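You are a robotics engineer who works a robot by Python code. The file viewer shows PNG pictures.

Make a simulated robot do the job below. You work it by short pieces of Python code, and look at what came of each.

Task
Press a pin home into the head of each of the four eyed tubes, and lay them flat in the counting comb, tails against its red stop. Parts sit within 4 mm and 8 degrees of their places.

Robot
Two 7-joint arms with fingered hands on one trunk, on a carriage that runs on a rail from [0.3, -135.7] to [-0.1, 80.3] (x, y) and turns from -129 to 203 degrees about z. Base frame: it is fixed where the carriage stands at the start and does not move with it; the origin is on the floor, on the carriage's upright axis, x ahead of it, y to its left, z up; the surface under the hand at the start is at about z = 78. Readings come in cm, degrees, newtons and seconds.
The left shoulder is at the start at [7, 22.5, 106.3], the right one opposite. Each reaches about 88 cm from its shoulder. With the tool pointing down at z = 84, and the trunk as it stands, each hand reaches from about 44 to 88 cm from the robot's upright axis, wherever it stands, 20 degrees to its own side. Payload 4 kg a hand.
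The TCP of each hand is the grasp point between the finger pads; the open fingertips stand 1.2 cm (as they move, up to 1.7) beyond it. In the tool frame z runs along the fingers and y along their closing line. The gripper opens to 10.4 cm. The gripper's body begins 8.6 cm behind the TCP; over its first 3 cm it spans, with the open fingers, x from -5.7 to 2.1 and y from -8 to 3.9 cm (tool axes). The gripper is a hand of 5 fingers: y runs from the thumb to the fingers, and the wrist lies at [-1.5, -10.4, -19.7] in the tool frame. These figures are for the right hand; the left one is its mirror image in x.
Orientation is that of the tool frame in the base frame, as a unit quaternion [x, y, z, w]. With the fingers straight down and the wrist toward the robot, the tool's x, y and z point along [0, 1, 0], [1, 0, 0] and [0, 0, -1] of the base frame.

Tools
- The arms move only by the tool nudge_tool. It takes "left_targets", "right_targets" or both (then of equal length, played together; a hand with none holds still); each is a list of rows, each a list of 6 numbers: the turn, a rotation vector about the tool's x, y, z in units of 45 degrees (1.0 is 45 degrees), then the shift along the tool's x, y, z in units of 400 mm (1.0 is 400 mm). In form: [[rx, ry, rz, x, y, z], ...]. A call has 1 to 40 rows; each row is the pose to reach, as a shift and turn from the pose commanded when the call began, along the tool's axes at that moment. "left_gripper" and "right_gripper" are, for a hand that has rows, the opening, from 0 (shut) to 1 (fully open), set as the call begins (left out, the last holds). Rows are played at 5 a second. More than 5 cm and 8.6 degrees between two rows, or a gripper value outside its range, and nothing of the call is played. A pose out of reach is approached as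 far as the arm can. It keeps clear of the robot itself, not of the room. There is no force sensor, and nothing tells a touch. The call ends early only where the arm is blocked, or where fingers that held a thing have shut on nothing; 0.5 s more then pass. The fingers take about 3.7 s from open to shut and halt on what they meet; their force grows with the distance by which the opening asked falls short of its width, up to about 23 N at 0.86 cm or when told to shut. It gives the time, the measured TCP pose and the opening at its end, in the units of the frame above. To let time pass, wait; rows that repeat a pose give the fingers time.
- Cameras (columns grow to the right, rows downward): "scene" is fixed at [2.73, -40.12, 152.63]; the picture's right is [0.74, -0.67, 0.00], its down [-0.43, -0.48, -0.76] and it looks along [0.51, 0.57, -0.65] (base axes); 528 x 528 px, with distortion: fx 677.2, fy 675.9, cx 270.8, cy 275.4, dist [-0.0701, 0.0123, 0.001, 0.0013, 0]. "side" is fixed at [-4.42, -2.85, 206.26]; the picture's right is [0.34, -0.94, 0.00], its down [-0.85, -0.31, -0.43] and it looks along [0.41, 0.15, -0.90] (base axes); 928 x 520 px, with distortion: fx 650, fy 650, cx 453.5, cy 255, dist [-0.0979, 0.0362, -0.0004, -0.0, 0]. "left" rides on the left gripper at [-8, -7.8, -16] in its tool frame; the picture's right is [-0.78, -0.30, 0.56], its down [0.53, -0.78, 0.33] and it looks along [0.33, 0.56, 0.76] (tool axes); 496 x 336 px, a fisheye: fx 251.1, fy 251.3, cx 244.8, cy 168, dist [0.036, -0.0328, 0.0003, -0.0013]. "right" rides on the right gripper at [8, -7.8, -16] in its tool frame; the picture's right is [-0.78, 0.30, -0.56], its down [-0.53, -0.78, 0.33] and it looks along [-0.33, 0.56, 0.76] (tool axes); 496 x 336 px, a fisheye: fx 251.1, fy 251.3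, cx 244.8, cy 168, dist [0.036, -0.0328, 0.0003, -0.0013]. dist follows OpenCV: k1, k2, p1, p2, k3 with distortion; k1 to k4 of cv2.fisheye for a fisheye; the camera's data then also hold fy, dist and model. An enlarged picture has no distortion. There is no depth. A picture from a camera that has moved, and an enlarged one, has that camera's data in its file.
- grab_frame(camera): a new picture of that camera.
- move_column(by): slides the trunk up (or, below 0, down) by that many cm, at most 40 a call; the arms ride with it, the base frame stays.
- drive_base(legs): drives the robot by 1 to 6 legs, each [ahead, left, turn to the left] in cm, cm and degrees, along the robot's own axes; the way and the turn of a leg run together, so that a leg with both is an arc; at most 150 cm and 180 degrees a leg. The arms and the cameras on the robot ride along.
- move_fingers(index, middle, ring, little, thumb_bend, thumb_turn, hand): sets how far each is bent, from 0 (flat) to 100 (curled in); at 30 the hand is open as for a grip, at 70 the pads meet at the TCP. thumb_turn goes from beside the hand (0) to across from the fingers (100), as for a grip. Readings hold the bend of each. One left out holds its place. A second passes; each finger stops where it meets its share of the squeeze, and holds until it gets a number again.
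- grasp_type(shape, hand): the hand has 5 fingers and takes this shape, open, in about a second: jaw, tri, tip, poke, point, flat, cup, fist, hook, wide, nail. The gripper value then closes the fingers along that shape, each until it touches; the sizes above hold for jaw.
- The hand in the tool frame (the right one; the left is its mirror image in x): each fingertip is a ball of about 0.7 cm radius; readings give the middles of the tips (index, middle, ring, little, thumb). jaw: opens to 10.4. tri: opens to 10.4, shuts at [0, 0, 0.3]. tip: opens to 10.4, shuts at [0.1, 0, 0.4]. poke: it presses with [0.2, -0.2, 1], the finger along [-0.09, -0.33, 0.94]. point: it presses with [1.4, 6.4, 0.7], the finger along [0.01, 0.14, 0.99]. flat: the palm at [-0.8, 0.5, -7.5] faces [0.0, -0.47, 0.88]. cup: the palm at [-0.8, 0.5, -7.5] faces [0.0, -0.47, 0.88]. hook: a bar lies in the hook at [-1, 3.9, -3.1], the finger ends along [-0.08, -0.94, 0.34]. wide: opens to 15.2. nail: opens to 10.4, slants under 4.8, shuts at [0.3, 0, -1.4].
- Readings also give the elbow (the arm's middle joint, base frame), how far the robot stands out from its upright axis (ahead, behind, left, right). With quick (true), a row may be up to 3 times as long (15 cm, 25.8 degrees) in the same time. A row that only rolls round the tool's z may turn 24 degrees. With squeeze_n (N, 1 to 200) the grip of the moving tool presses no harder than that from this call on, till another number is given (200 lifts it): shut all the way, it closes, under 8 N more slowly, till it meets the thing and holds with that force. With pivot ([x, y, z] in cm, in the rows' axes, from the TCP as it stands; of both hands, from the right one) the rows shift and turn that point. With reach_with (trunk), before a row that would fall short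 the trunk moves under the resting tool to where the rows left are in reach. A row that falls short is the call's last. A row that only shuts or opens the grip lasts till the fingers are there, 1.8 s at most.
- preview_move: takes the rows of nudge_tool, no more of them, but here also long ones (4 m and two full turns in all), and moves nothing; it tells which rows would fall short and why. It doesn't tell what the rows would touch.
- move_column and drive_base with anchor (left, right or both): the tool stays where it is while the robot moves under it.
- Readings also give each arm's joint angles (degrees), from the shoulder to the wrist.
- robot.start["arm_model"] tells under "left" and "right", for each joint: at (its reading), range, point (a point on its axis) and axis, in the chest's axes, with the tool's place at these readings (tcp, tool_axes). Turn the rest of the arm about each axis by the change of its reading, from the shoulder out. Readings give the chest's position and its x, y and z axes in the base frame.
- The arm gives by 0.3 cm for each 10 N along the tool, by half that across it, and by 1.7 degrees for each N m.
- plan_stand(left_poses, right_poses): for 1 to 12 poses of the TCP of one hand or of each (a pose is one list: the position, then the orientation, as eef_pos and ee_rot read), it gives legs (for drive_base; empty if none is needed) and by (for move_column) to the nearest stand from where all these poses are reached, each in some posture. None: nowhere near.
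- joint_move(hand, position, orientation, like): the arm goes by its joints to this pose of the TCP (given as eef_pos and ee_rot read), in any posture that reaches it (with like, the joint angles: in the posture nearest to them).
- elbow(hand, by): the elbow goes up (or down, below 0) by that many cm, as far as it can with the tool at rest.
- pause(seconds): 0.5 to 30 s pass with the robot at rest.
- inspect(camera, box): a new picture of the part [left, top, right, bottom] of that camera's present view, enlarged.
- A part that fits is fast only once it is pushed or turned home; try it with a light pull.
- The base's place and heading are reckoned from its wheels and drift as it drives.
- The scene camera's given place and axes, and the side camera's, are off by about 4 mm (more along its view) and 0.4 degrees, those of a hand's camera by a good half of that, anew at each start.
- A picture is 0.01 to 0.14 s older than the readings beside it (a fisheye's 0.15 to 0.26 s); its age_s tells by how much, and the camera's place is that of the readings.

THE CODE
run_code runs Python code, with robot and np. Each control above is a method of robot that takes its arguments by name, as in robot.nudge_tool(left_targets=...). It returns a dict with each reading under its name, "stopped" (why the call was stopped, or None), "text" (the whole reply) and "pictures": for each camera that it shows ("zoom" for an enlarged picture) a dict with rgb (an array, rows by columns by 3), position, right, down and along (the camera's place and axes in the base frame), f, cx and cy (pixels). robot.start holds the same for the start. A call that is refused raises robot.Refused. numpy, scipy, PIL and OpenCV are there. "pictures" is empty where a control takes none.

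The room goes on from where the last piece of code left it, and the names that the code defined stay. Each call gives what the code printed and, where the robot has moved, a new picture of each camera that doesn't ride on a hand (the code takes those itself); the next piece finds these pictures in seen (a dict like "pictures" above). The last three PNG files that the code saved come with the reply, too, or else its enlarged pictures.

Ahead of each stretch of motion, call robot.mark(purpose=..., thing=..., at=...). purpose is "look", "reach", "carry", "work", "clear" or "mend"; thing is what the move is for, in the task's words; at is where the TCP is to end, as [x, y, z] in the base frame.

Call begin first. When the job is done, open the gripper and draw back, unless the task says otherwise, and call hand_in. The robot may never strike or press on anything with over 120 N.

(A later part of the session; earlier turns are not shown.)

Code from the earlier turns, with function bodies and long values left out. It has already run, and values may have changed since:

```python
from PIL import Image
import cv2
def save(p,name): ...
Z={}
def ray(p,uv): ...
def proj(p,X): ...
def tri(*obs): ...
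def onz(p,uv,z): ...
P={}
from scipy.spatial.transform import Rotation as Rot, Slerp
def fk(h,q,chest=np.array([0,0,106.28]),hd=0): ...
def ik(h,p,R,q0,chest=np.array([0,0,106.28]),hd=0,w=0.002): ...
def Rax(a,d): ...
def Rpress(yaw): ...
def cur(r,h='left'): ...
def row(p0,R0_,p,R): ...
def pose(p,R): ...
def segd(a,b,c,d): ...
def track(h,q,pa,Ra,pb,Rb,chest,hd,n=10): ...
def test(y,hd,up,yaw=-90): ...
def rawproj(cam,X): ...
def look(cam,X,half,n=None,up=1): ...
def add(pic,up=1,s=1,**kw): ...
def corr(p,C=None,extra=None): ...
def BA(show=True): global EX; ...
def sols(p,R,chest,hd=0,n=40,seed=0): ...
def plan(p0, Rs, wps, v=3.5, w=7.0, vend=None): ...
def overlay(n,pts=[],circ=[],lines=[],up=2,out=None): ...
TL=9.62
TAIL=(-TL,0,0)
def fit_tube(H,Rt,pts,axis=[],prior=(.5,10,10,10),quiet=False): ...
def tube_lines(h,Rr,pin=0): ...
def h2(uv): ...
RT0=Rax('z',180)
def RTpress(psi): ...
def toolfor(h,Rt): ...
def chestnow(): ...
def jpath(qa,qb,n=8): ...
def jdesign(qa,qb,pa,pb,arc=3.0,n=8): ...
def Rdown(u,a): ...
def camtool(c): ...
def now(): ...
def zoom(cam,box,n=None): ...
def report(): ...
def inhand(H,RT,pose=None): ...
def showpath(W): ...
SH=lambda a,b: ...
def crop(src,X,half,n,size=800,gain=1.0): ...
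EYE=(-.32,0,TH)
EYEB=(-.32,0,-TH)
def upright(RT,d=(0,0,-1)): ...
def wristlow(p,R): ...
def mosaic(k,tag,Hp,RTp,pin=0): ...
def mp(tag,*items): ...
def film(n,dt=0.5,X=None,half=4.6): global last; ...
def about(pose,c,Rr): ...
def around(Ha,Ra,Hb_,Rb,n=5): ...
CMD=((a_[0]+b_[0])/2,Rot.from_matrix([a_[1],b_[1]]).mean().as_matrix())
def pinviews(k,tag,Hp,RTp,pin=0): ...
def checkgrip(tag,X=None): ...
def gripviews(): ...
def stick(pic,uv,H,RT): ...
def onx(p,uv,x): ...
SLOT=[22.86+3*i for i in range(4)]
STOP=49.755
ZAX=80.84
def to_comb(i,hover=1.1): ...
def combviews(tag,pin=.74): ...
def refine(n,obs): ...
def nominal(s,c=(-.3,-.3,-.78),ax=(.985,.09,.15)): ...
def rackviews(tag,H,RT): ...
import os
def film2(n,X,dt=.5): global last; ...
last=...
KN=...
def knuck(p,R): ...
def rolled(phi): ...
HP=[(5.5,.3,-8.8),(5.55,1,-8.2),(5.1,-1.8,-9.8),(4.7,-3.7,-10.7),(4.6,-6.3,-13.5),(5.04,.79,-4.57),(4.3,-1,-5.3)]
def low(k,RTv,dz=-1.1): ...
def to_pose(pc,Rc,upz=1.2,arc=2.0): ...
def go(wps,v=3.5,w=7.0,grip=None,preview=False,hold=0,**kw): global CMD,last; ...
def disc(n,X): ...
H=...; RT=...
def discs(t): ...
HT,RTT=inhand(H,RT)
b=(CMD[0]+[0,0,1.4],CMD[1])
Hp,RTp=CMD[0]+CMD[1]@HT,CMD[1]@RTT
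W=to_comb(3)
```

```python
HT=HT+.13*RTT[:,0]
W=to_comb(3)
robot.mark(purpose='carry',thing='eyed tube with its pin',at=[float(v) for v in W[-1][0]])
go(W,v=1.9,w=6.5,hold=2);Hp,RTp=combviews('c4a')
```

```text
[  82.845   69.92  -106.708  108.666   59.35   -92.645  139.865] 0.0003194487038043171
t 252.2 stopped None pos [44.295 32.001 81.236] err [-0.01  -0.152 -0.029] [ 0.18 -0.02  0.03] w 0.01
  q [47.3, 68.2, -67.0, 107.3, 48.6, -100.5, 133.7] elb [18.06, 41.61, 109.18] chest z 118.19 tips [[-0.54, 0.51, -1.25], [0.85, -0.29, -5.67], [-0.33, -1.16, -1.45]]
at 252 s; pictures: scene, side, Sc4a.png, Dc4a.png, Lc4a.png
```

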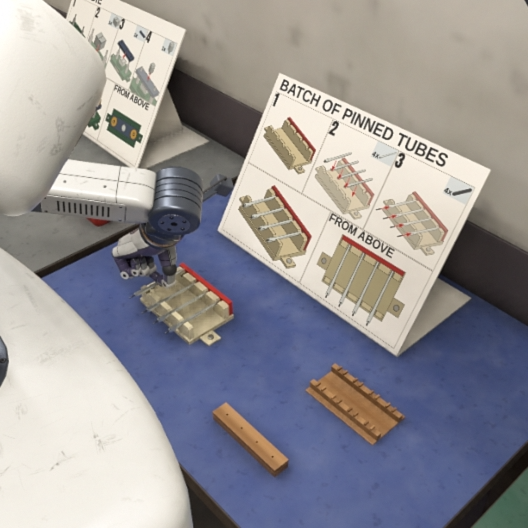

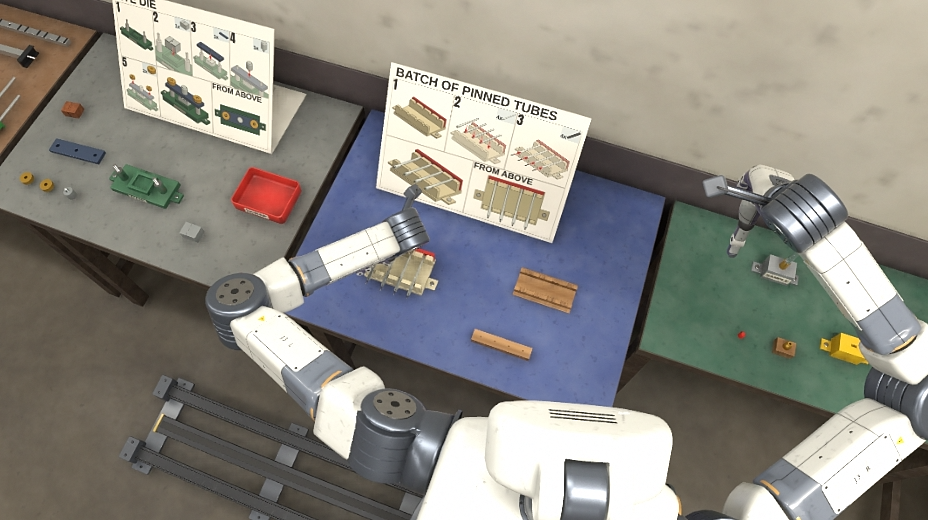

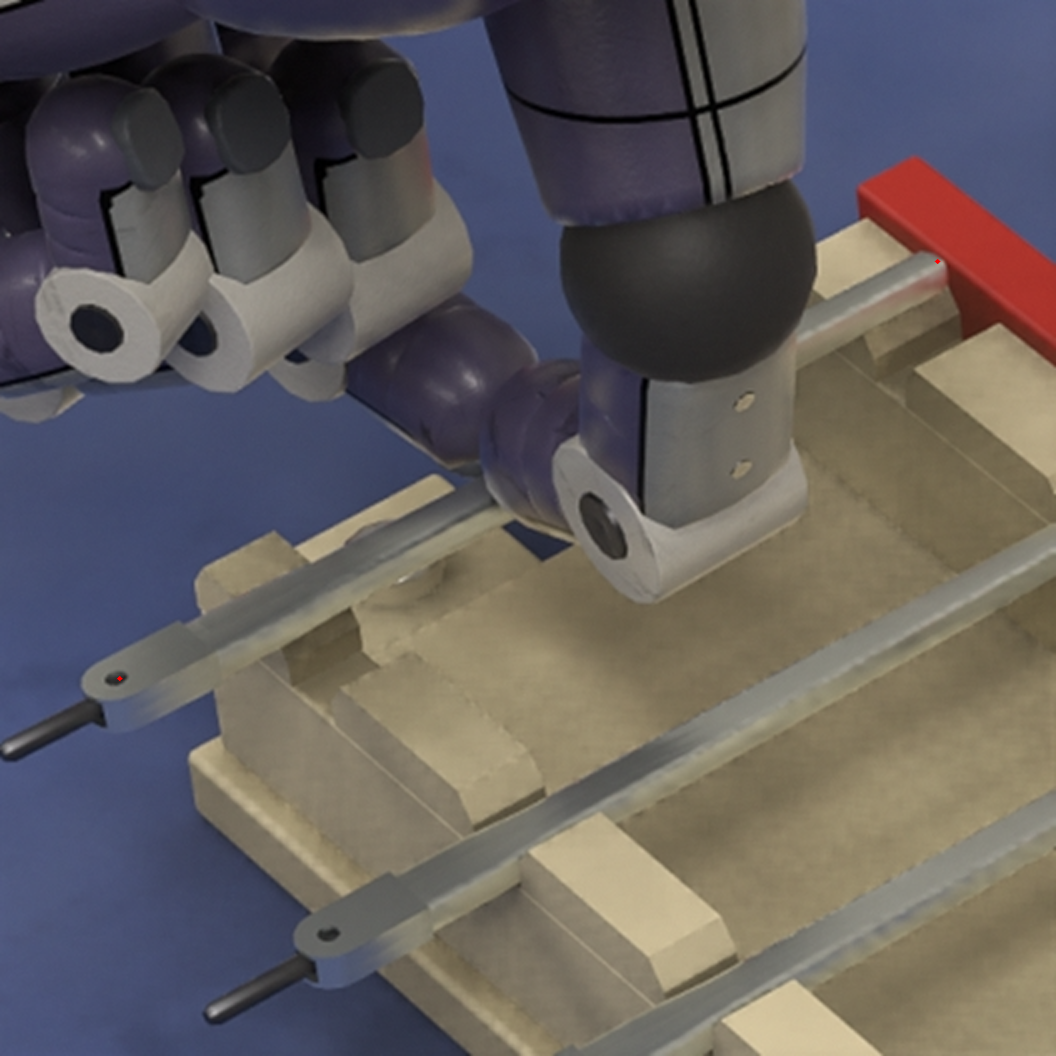

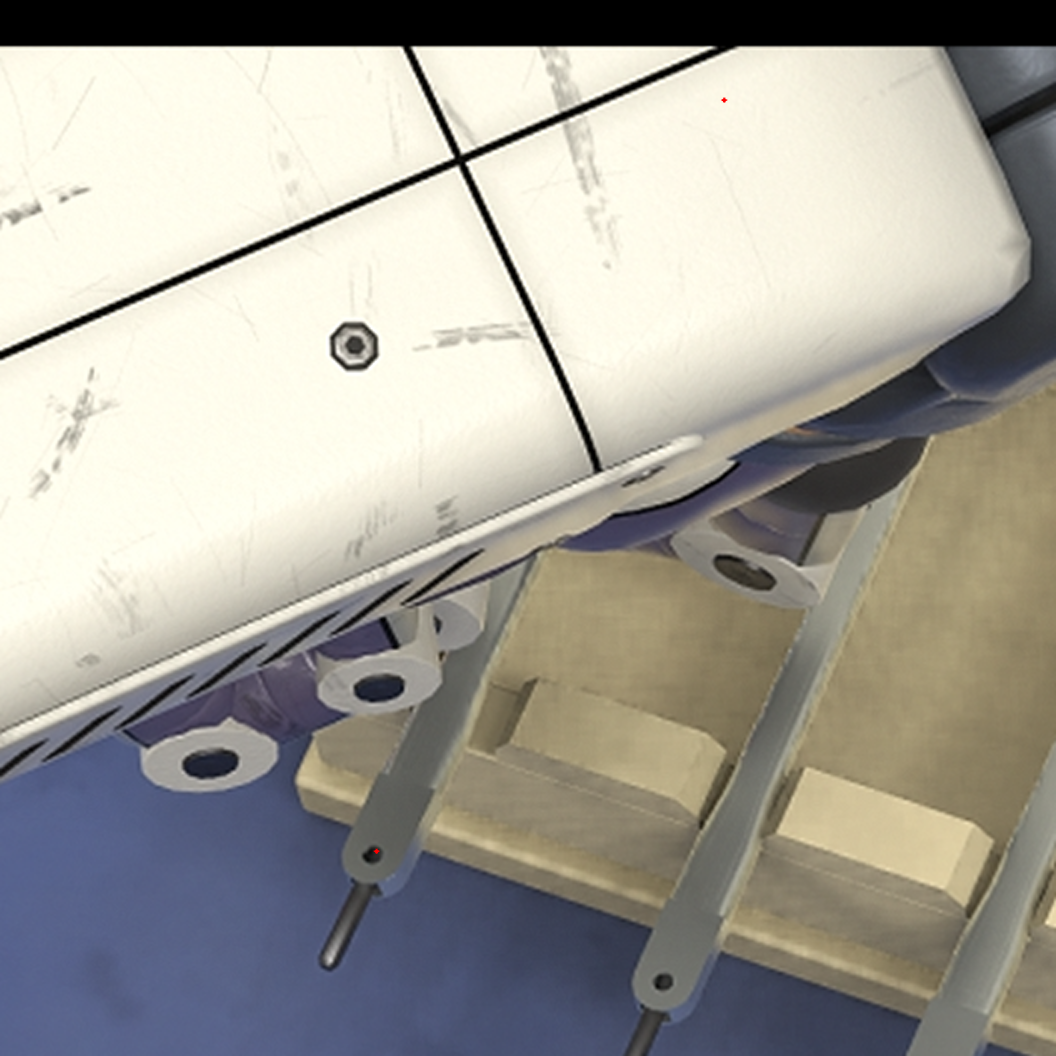

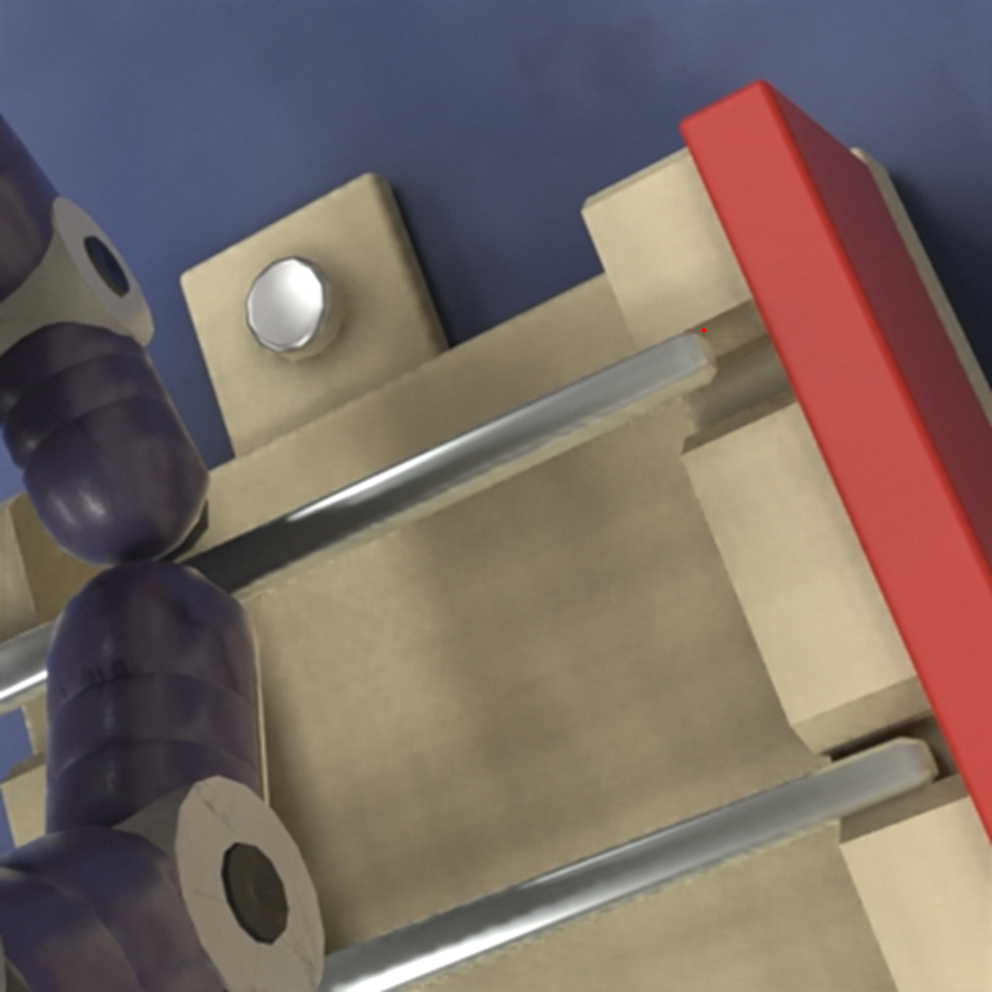

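```python
refine('Lc4a',[((48.72,SLOT[3]-.43,81.24),(682,458)),((48.72,SLOT[2]+.43,81.24),(792,725)),((48.72,SLOT[2]-.43,81.24),(841,846))])
H,RT=fit_tube(Hp,RTp,[(EYE,'Sc4a',h2((116,679)),1.5),(EYE,'Dc4a',h2((373,855)),1.5),(TAIL,'Lc4a',h2((708,355)),2.5),(TAIL,'Sc4a',h2((941,266)),3)],prior=(.5,3,10,10))
if np.linalg.norm(H-Hp)<.3 and abs(RT[1,0])<.03 and abs(RT[2,0])<.04:
    HT,RTT=inhand(H,RT);Hc=np.array([STOP-.28-TL,SLOT[3],ZAX])
    W=[toolfor(Hc+[-.04,0,.7],RT0),toolfor(Hc+[0,0,.03],RT0)]
    robot.mark(purpose='carry',thing='eyed tube with its pin',at=[float(v) for v in W[-1][0]])
    go(W,v=.4,w=2,hold=1);combviews('c4b')
```

```text
cam refine [ 0.037  0.137  0.057  0.001 -0.008  0.012] [-0.1 -0.6  0.2  0.8 -0.1 -0.4]
res [-0.1  0.3  0.1 -0.6  0.   0.3 -0.6 -0.1] sd [0.02 0.04 0.06 3.   0.62 0.38]
mouth [39.758 31.884 81.919] axis [-1.     0.006 -0.   ] top [-0.  0.  1.] tail [49.378 31.827 81.919]
in hand: mouth [ 4.559  0.115 -0.612] axis [0.995 0.105 0.002] top [ 0.013 -0.103 -0.995] at x=0 [ 0.    -0.364 -0.62 ]
t 253.5 stopped None pos [44.467 32.029 80.208] err [ 0.067 -0.126 -0.008] [0.01 0.16 0.29] w 0.01
  q [46.6, 67.3, -67.3, 105.9, 47.9, -99.7, 134.1] elb [18.24, 41.19, 108.66] chest z 118.19 tips [[-0.54, 0.51, -1.25], [0.85, -0.29, -5.67], [-0.33, -1.16, -1.45]]
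at 254 s; pictures: scene, side, Sc4b.png, Dc4b.png, Lc4b.png
```

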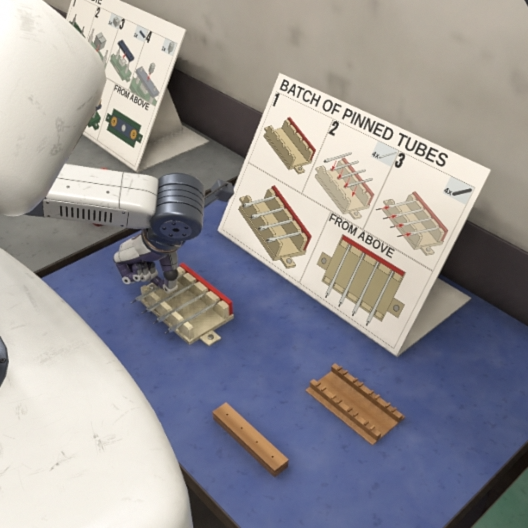

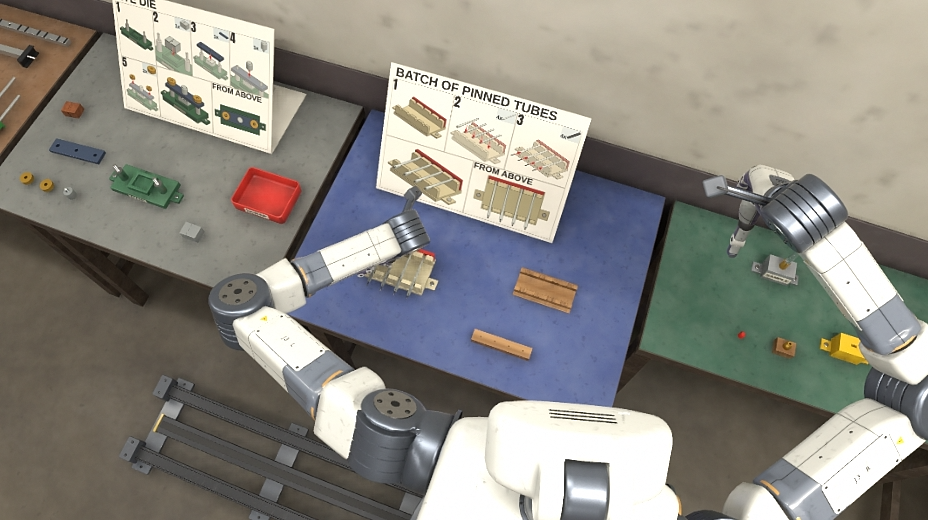

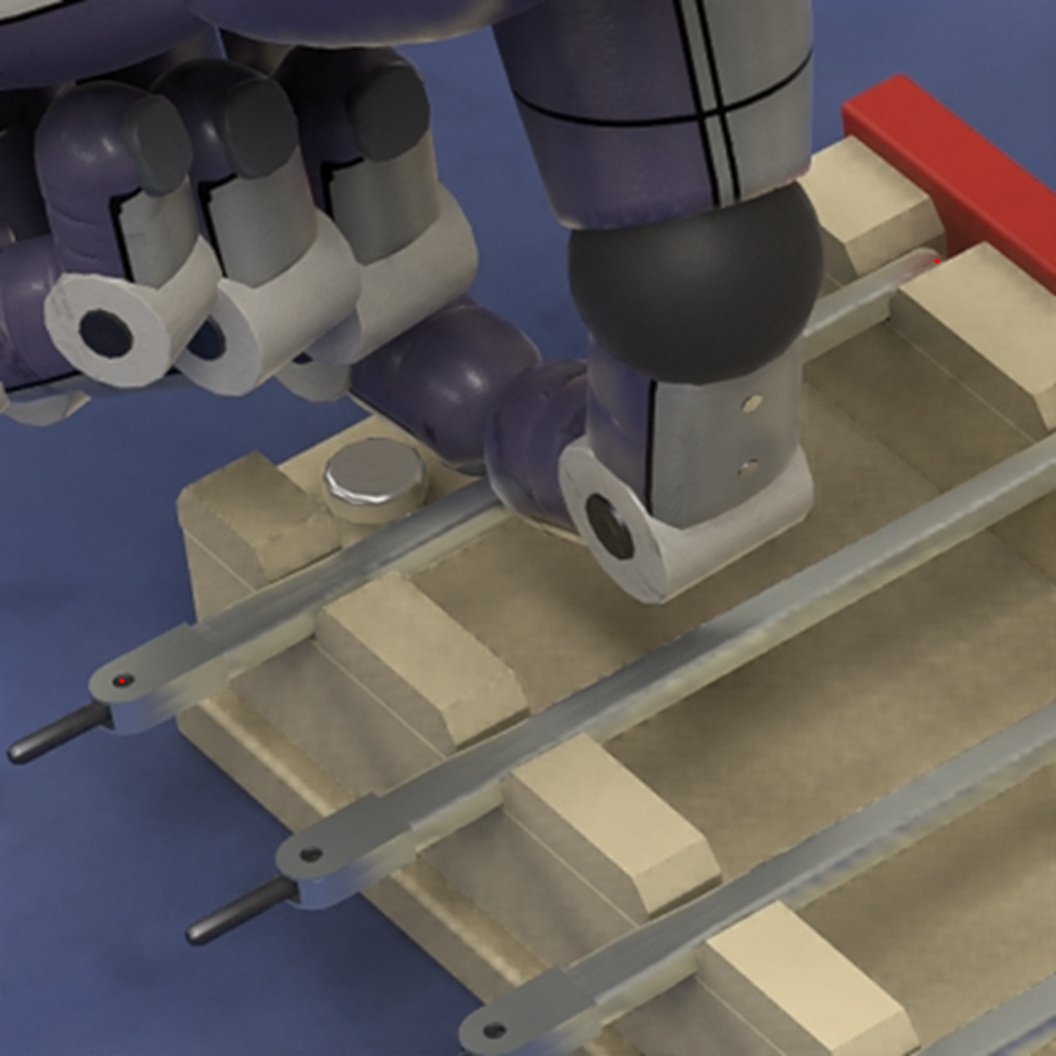

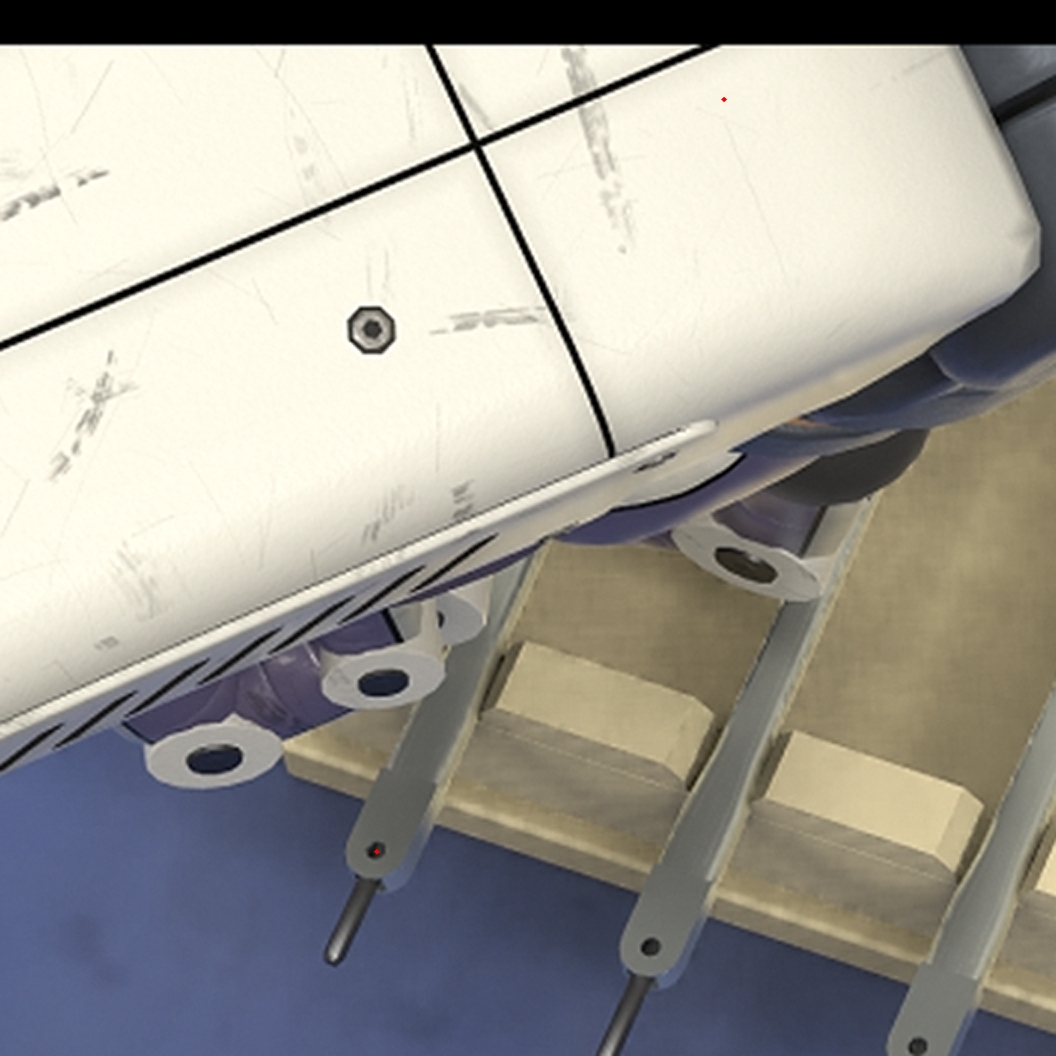

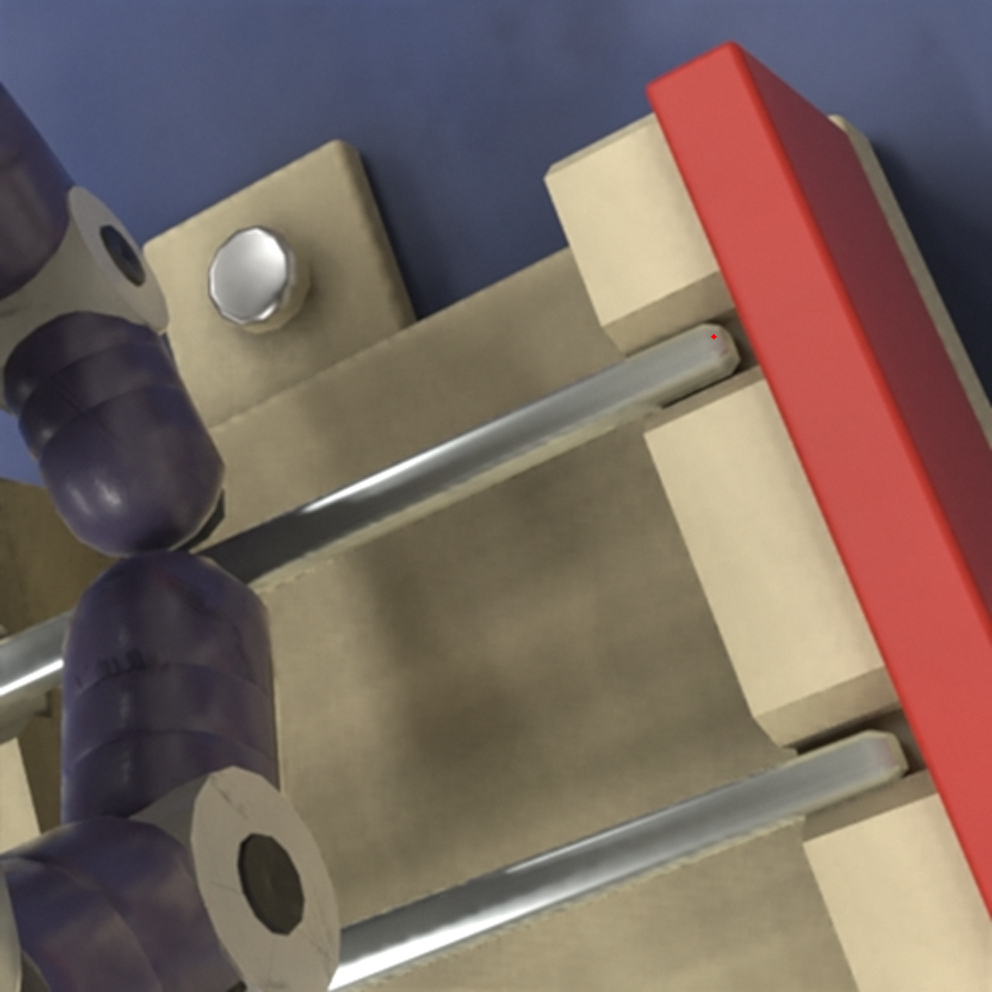

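```python
robot.mark(purpose='clear',thing='eyed tube',at=[float(v) for v in CMD[0]+[0,0,2.6]])
go([CMD],grip=0.135); go([(CMD[0]+[0,0,2.6],CMD[1])],v=.9)
th=np.radians(11);RB=np.array([[0,1,0],[np.cos(th),0,np.sin(th)],[np.sin(th),0,-np.cos(th)]]).T
TT=np.array([-.05,-5.91,.15])
def thumbat(X): return np.array(X,float)-RB@TT,RB
pb,_=thumbat([37.4,SLOT[3],ZAX]);print(pb,'index',pb+RB@[-.6,5.8,.26],ik('left',pb,RB,np.array([47,67,-67,106,48,-70,45.]),chestnow()))
Rm=Slerp([0,1],Rot.from_matrix([CMD[1],RB]))(.5).as_matrix()
W=[((CMD[0]+pb)/2+[0,0,2.2],Rm),(pb+[0,0,2.4],RB),(pb+[0,0,.0],RB)]
go(W,v=1,w=6,preview=True)
look('scene',[44.5,27.3,81],7.5,'Sc4n',up=2)
pr,Rr_=cur(last,'right');look('side',pr+Rr_@[0,-2,-4],8,'Dright');look('right',pr+Rr_@[0,-5,-1],4,'Rright',up=2)
```

```text
t 254.9 stopped None pos [44.479 32.038 80.231] err [ 0.079 -0.118  0.016] [0.01 0.12 0.3 ] w 1.34
  q [46.6, 67.3, -67.3, 105.9, 47.9, -99.7, 134.1] elb [18.24, 41.19, 108.66] chest z 118.19 tips [[-0.27, 1.39, -1.31], [0.9, -0.35, -4.79], [-0.25, -1.55, -1.56]]
t 256.3 stopped None pos [44.424 32.134 82.76 ] err [ 0.024 -0.022 -0.056] [0.08 0.13 0.21] w 1.35
  q [48.2, 68.8, -65.5, 108.2, 49.8, -102.5, 133.2] elb [18.0, 41.44, 109.48] chest z 118.19 tips [[-0.27, 1.39, -1.31], [0.94, -0.36, -4.72], [-0.25, -1.55, -1.56]]
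[43.173 31.91  82.115] index [48.916 31.31  82.966] (array([ 46.059,  95.095, -86.356, 118.938,   4.182, -23.901,  86.502]), np.float64(0.0033265369745214125))
21 every row is in reach
left fingertips at the last pose, as now bent (base frame): [[44.3, 31.6, 83.6], [41.9, 32.8, 86.6], [41.4, 34.4, 87.4], [41.2, 35.5, 88.0], [41.4, 31.6, 83.3]]
at 256 s; pictures: scene, side, Sc4n.png, Dright.png, Rright.png
```

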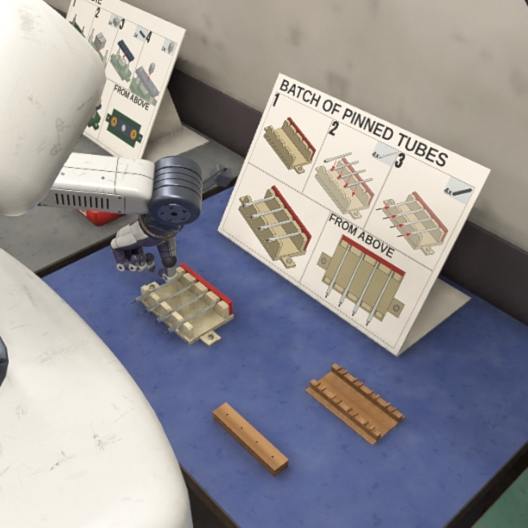

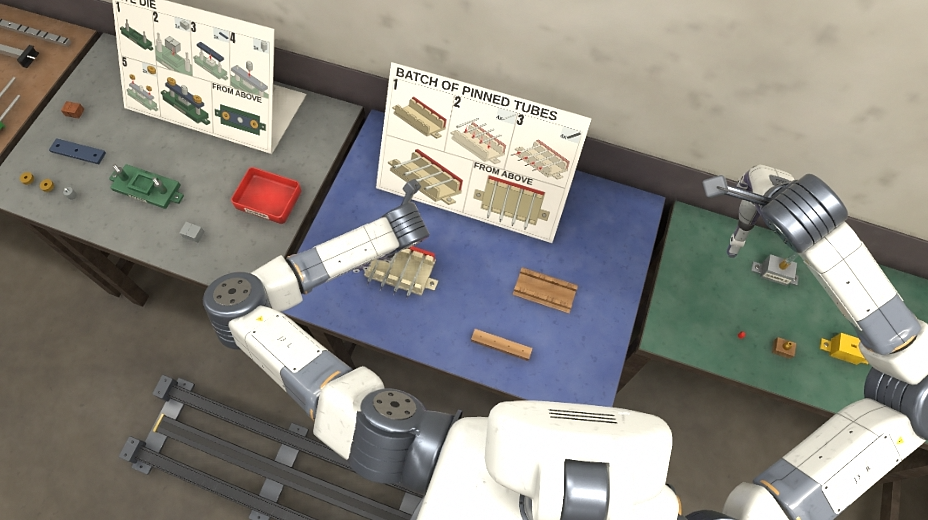

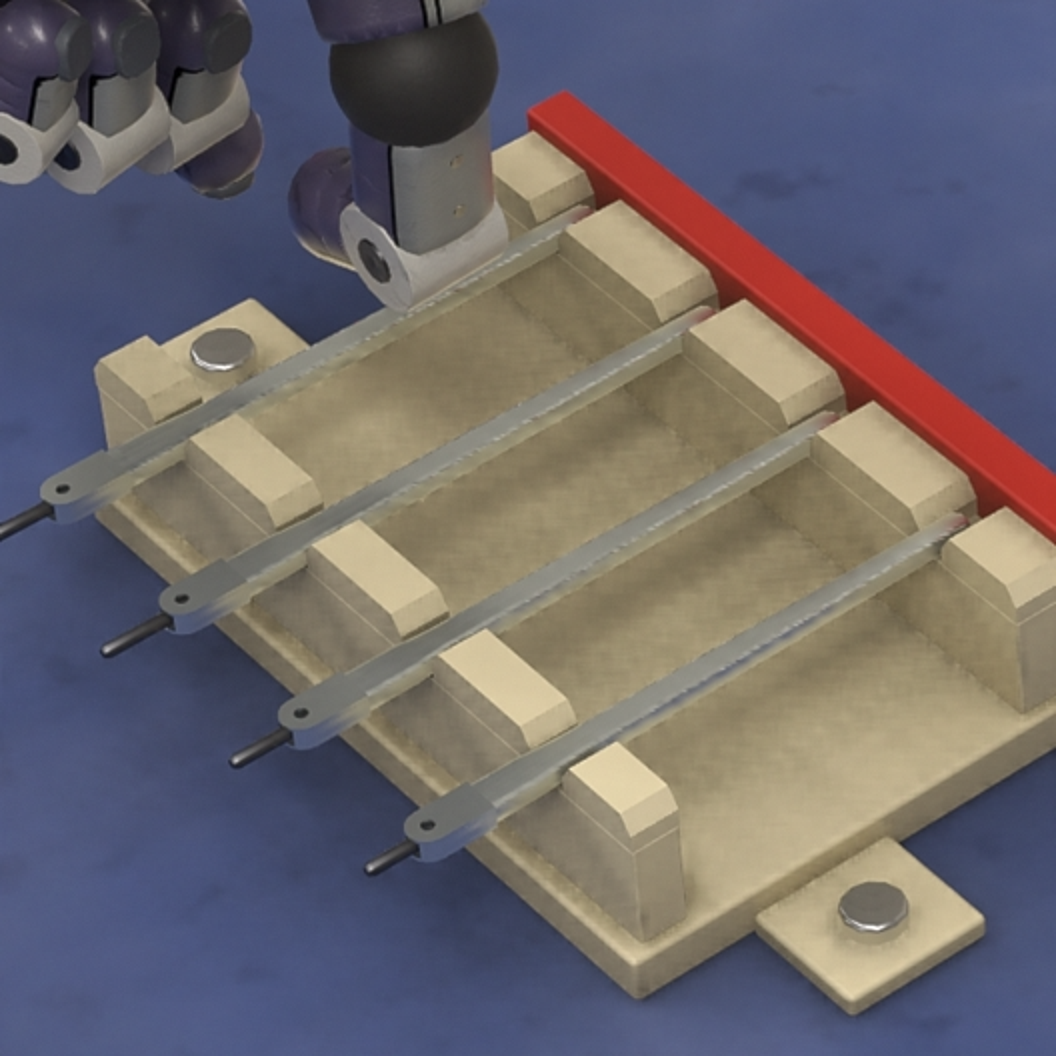

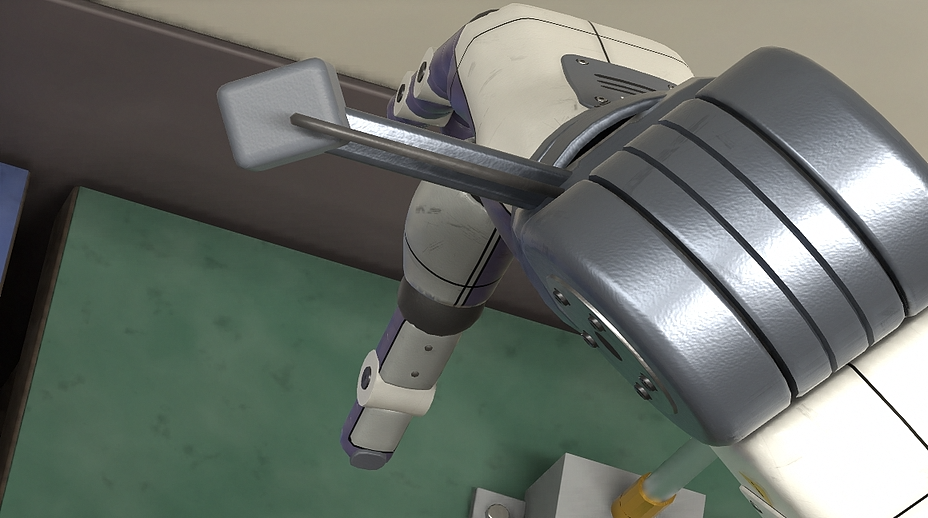

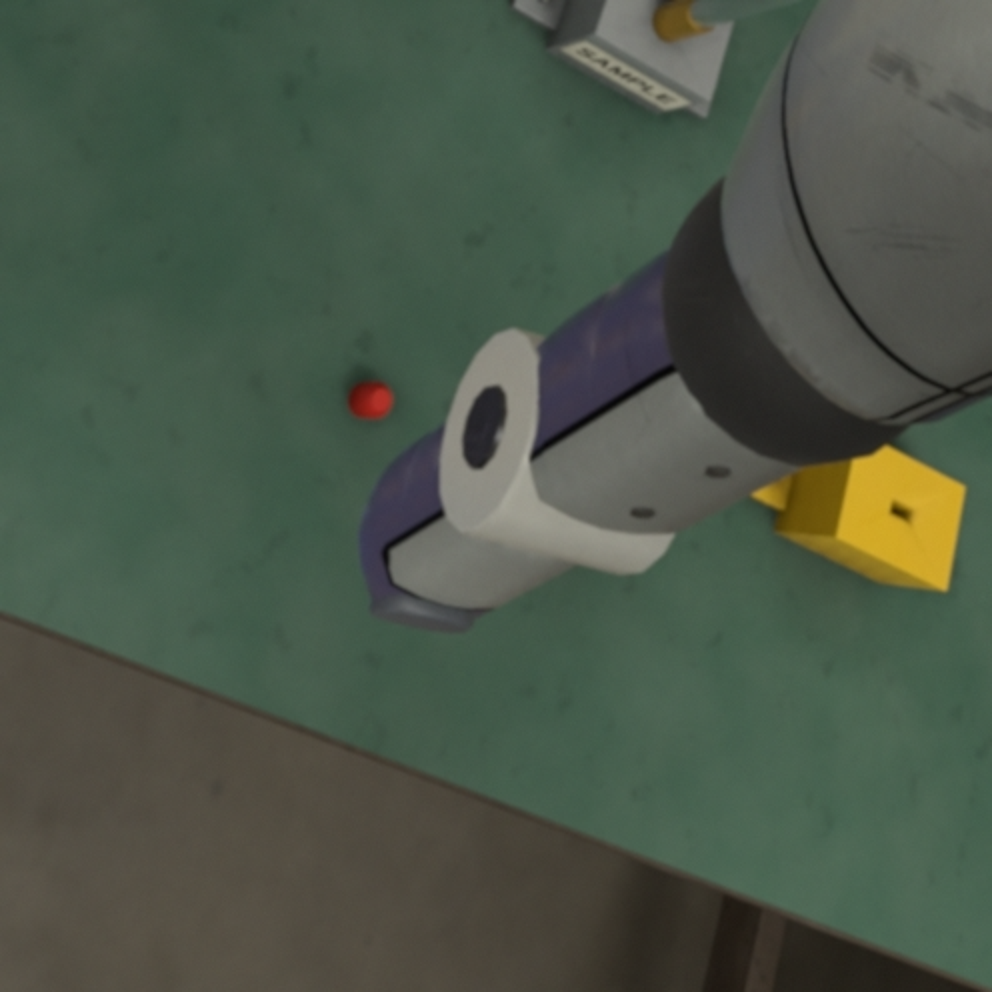

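```python
c=Z['Rright'];o,d=ray(c,h2((485,427)));o,d=Rr_.T@(o-pr),Rr_.T@d;print('thumb IP',o+d*(.85-o[0])/d[0])
look('scene',[40,27.4,80.9],4.6,'Sp0',up=2);look('side',[40,27.4,80.9],3.3,'Dp0',up=2)
zoom('side',[468,168,552,232],'cardD');Image.fromarray(Z['cardD']['rgb']).resize((1856,1040),Image.BICUBIC).save('cardD.png')
```

```text
thumb IP [ 0.85  -5.343 -2.173]
at 256 s; pictures: Sp0.png, Dp0.png, cardD.png
```

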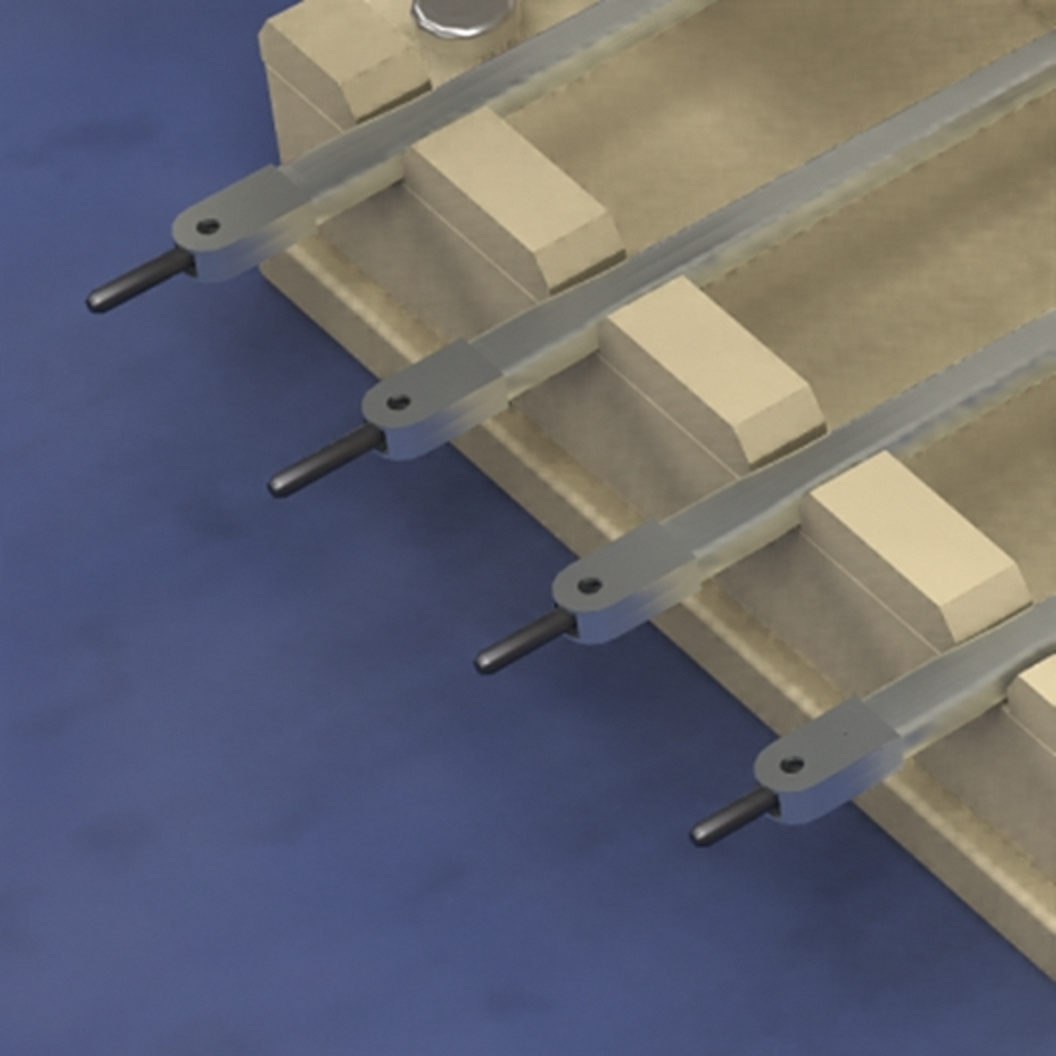

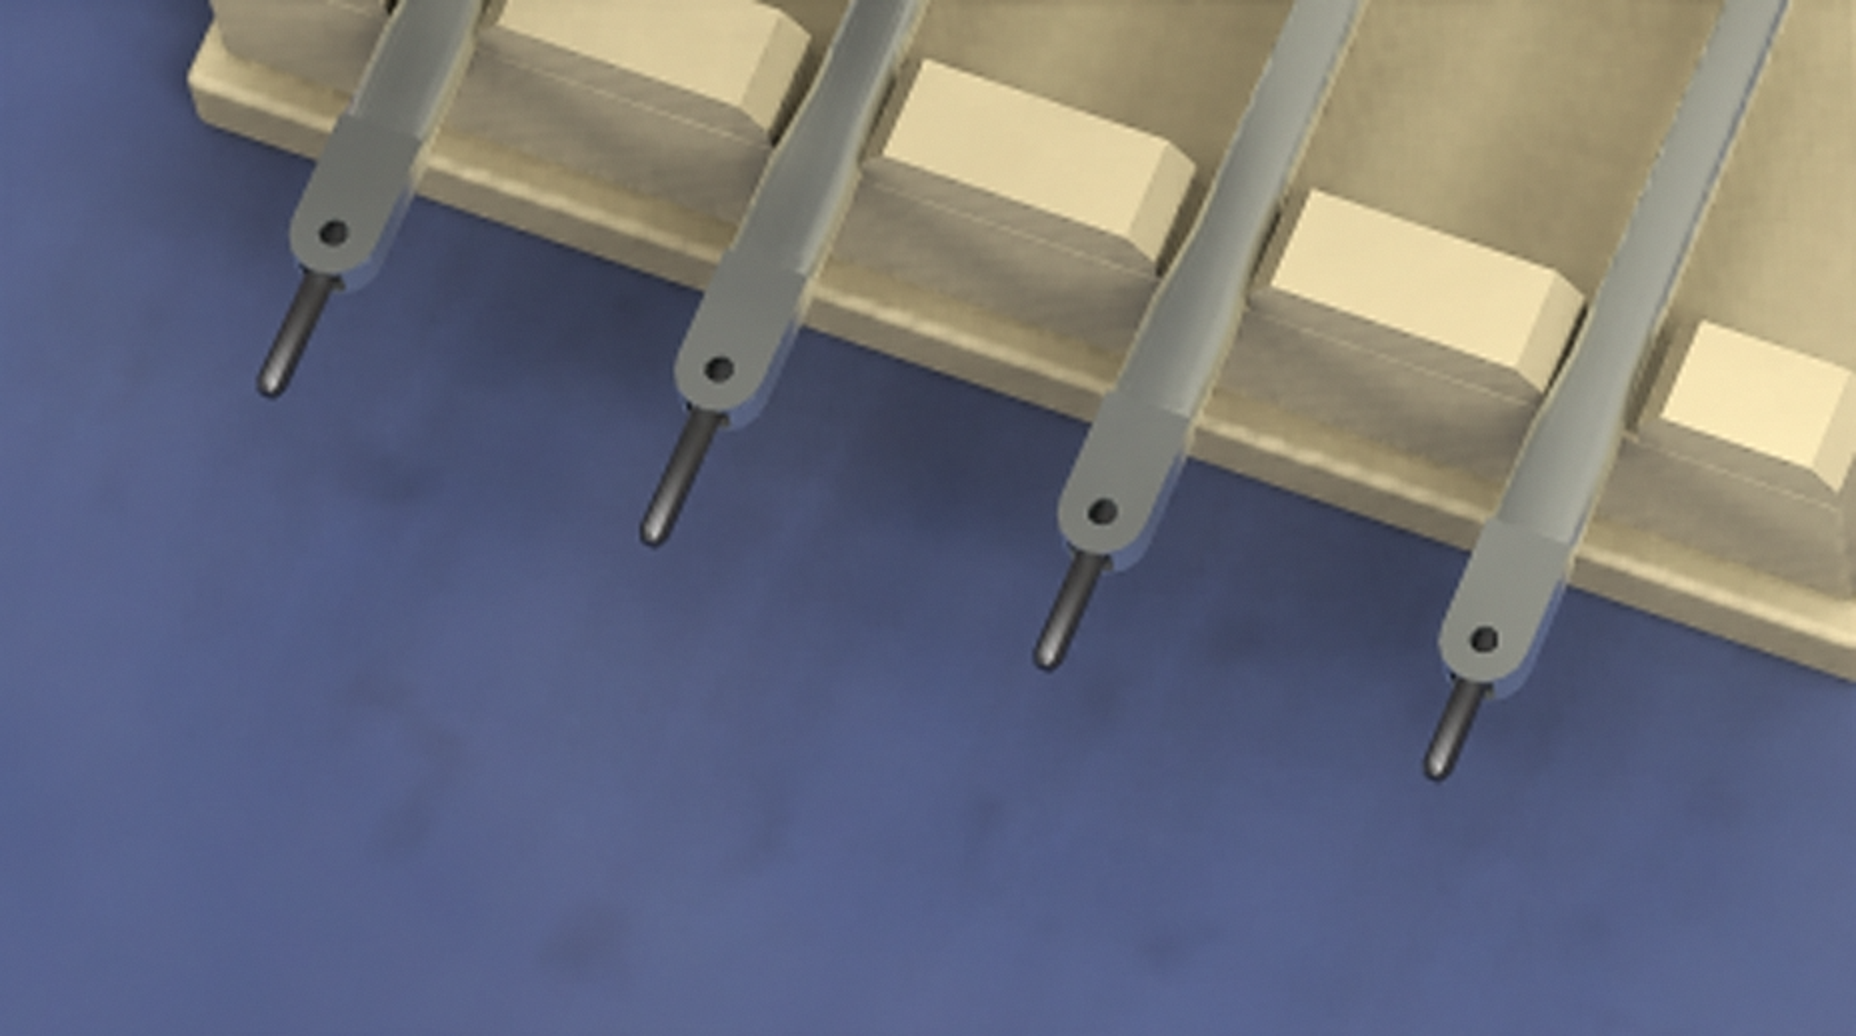

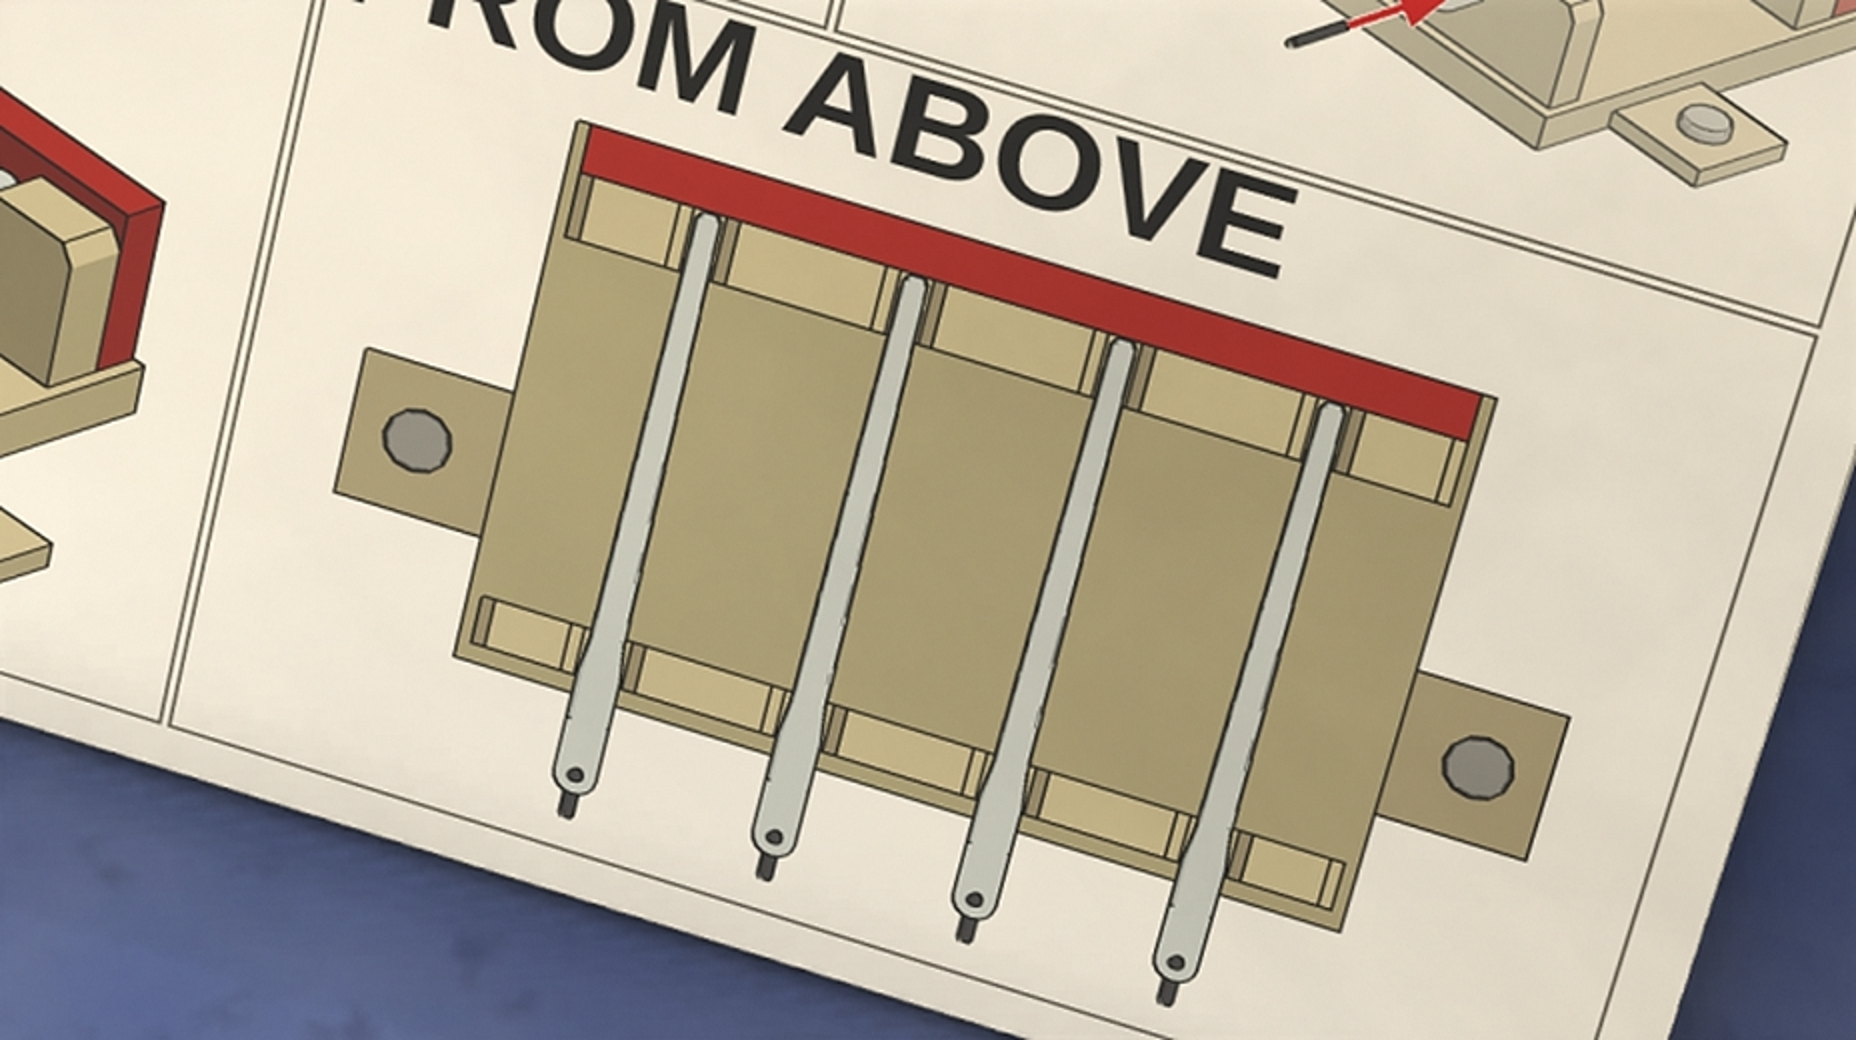

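```python
S_=dict(eye=[(792,765),(590,585),(398,402),(208,226)],tip=[(697,839),(481,666),(275,490),(93,305)]);D_=dict(eye=[(1484,639),(1102,511),(719,369),(333,233)],tip=[(1435,776),(1045,665),(651,542),(269,393)])
for k in S_:
    for i in range(4):
        X,r=tri((corr(Z['Sp0']),h2(S_[k][i])),(corr(Z['Dp0']),h2(D_[k][i])));P['c%s%d'%(k,i)]=X;print(k,'ABCD'[i],X,r)
th=np.radians(14);RB=np.array([[0,1,0],[np.cos(th),0,np.sin(th)],[np.sin(th),0,-np.cos(th)]]).T
pb,_=thumbat([37.5,SLOT[3],ZAX-.08])
Rm=Slerp([0,1],Rot.from_matrix([CMD[1],RB]))(.5).as_matrix()
W=[((CMD[0]+pb)/2+[0,0,1.7],Rm),(pb+[0,0,2.0],RB),(pb,RB)]
robot.mark(purpose='reach',thing='pin',at=[float(v) for v in pb])
go(W,v=.7,w=6,grip=1.0,squeeze_n=200,hold=2)
def pushviews(i,tag):
    X=np.array([39.6,SLOT[i],ZAX]);T=CMD[0]+CMD[1]@np.array(last['left_fingertips'][4]);print('thumb',T,'bend',last['left_bend'])
    look('scene',X,2.6,'S'+tag);look('left',X,2.6,'L'+tag);look('side',X,3,'tmpD');crop('tmpD',X,2.6,'D'+tag,528)
    a=look('scene',[49.3,SLOT[i],ZAX],2,'U'+tag);b=look('left',[49.3,SLOT[i],ZAX],2,'V'+tag)
    ims=[]
    for n in 'SDL':
        overlay(n+tag,circ=[(T,.8)],pts=[np.array([STOP-TL,SLOT[i],ZAX])+RT0@EYE,[STOP-TL-.41,SLOT[i],ZAX]],up=1,out='tmp');ims.append(np.array(Image.open('tmp.png')))
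    ims+= [a['rgb'],b['rgb'],look('scene',[44.5,27.3,81],7.5)['rgb']]
    ims=[cv2.resize(x,(600,600),interpolation=cv2.INTER_CUBIC) for x in ims]
    for n in ['tmp','tmpD']+[x+tag for x in 'SDLUV']: os.remove(n+'.png')
    Image.fromarray(np.vstack([np.hstack(ims[:3]),np.hstack(ims[3:])])).save('P'+tag+'.png')
pushviews(3,'d0')
```

```text
eye A [40.083 22.895 81.027] [0.001, 0.001]
eye B [40.072 25.815 81.031] [0.003, 0.003]
eye C [40.152 28.802 81.039] [0.002, 0.002]
eye D [40.194 31.813 81.035] [0.007, 0.007]
tip A [39.063 22.873 80.845] [0.007, 0.007]
tip B [38.907 25.794 80.841] [0.006, 0.006]
tip C [38.835 28.798 80.82 ] [0.009, 0.009]
tip D [38.957 31.804 80.853] [0.01, 0.01]
t 261.2 stopped None pos [ 12.929  26.726 100.002] err [-30.27   -5.184  17.667] [-17.63 141.26  10.53] w 9.83
  q [35.8, 95.8, -78.8, 119.5, -9.5, -24.2, 99.8] elb [6.53, 44.35, 119.58] chest z 118.19 tips [[-0.04, 5.89, 0.19], [0.94, -0.36, -4.72], [0.04, -5.88, 0.22]]
thumb [37.546 31.95  80.699] bend [30.0, 93.0, 95.0, 96.0, 34.0, 97.0]
at 261 s; pictures: scene, side, Pd0.png
```

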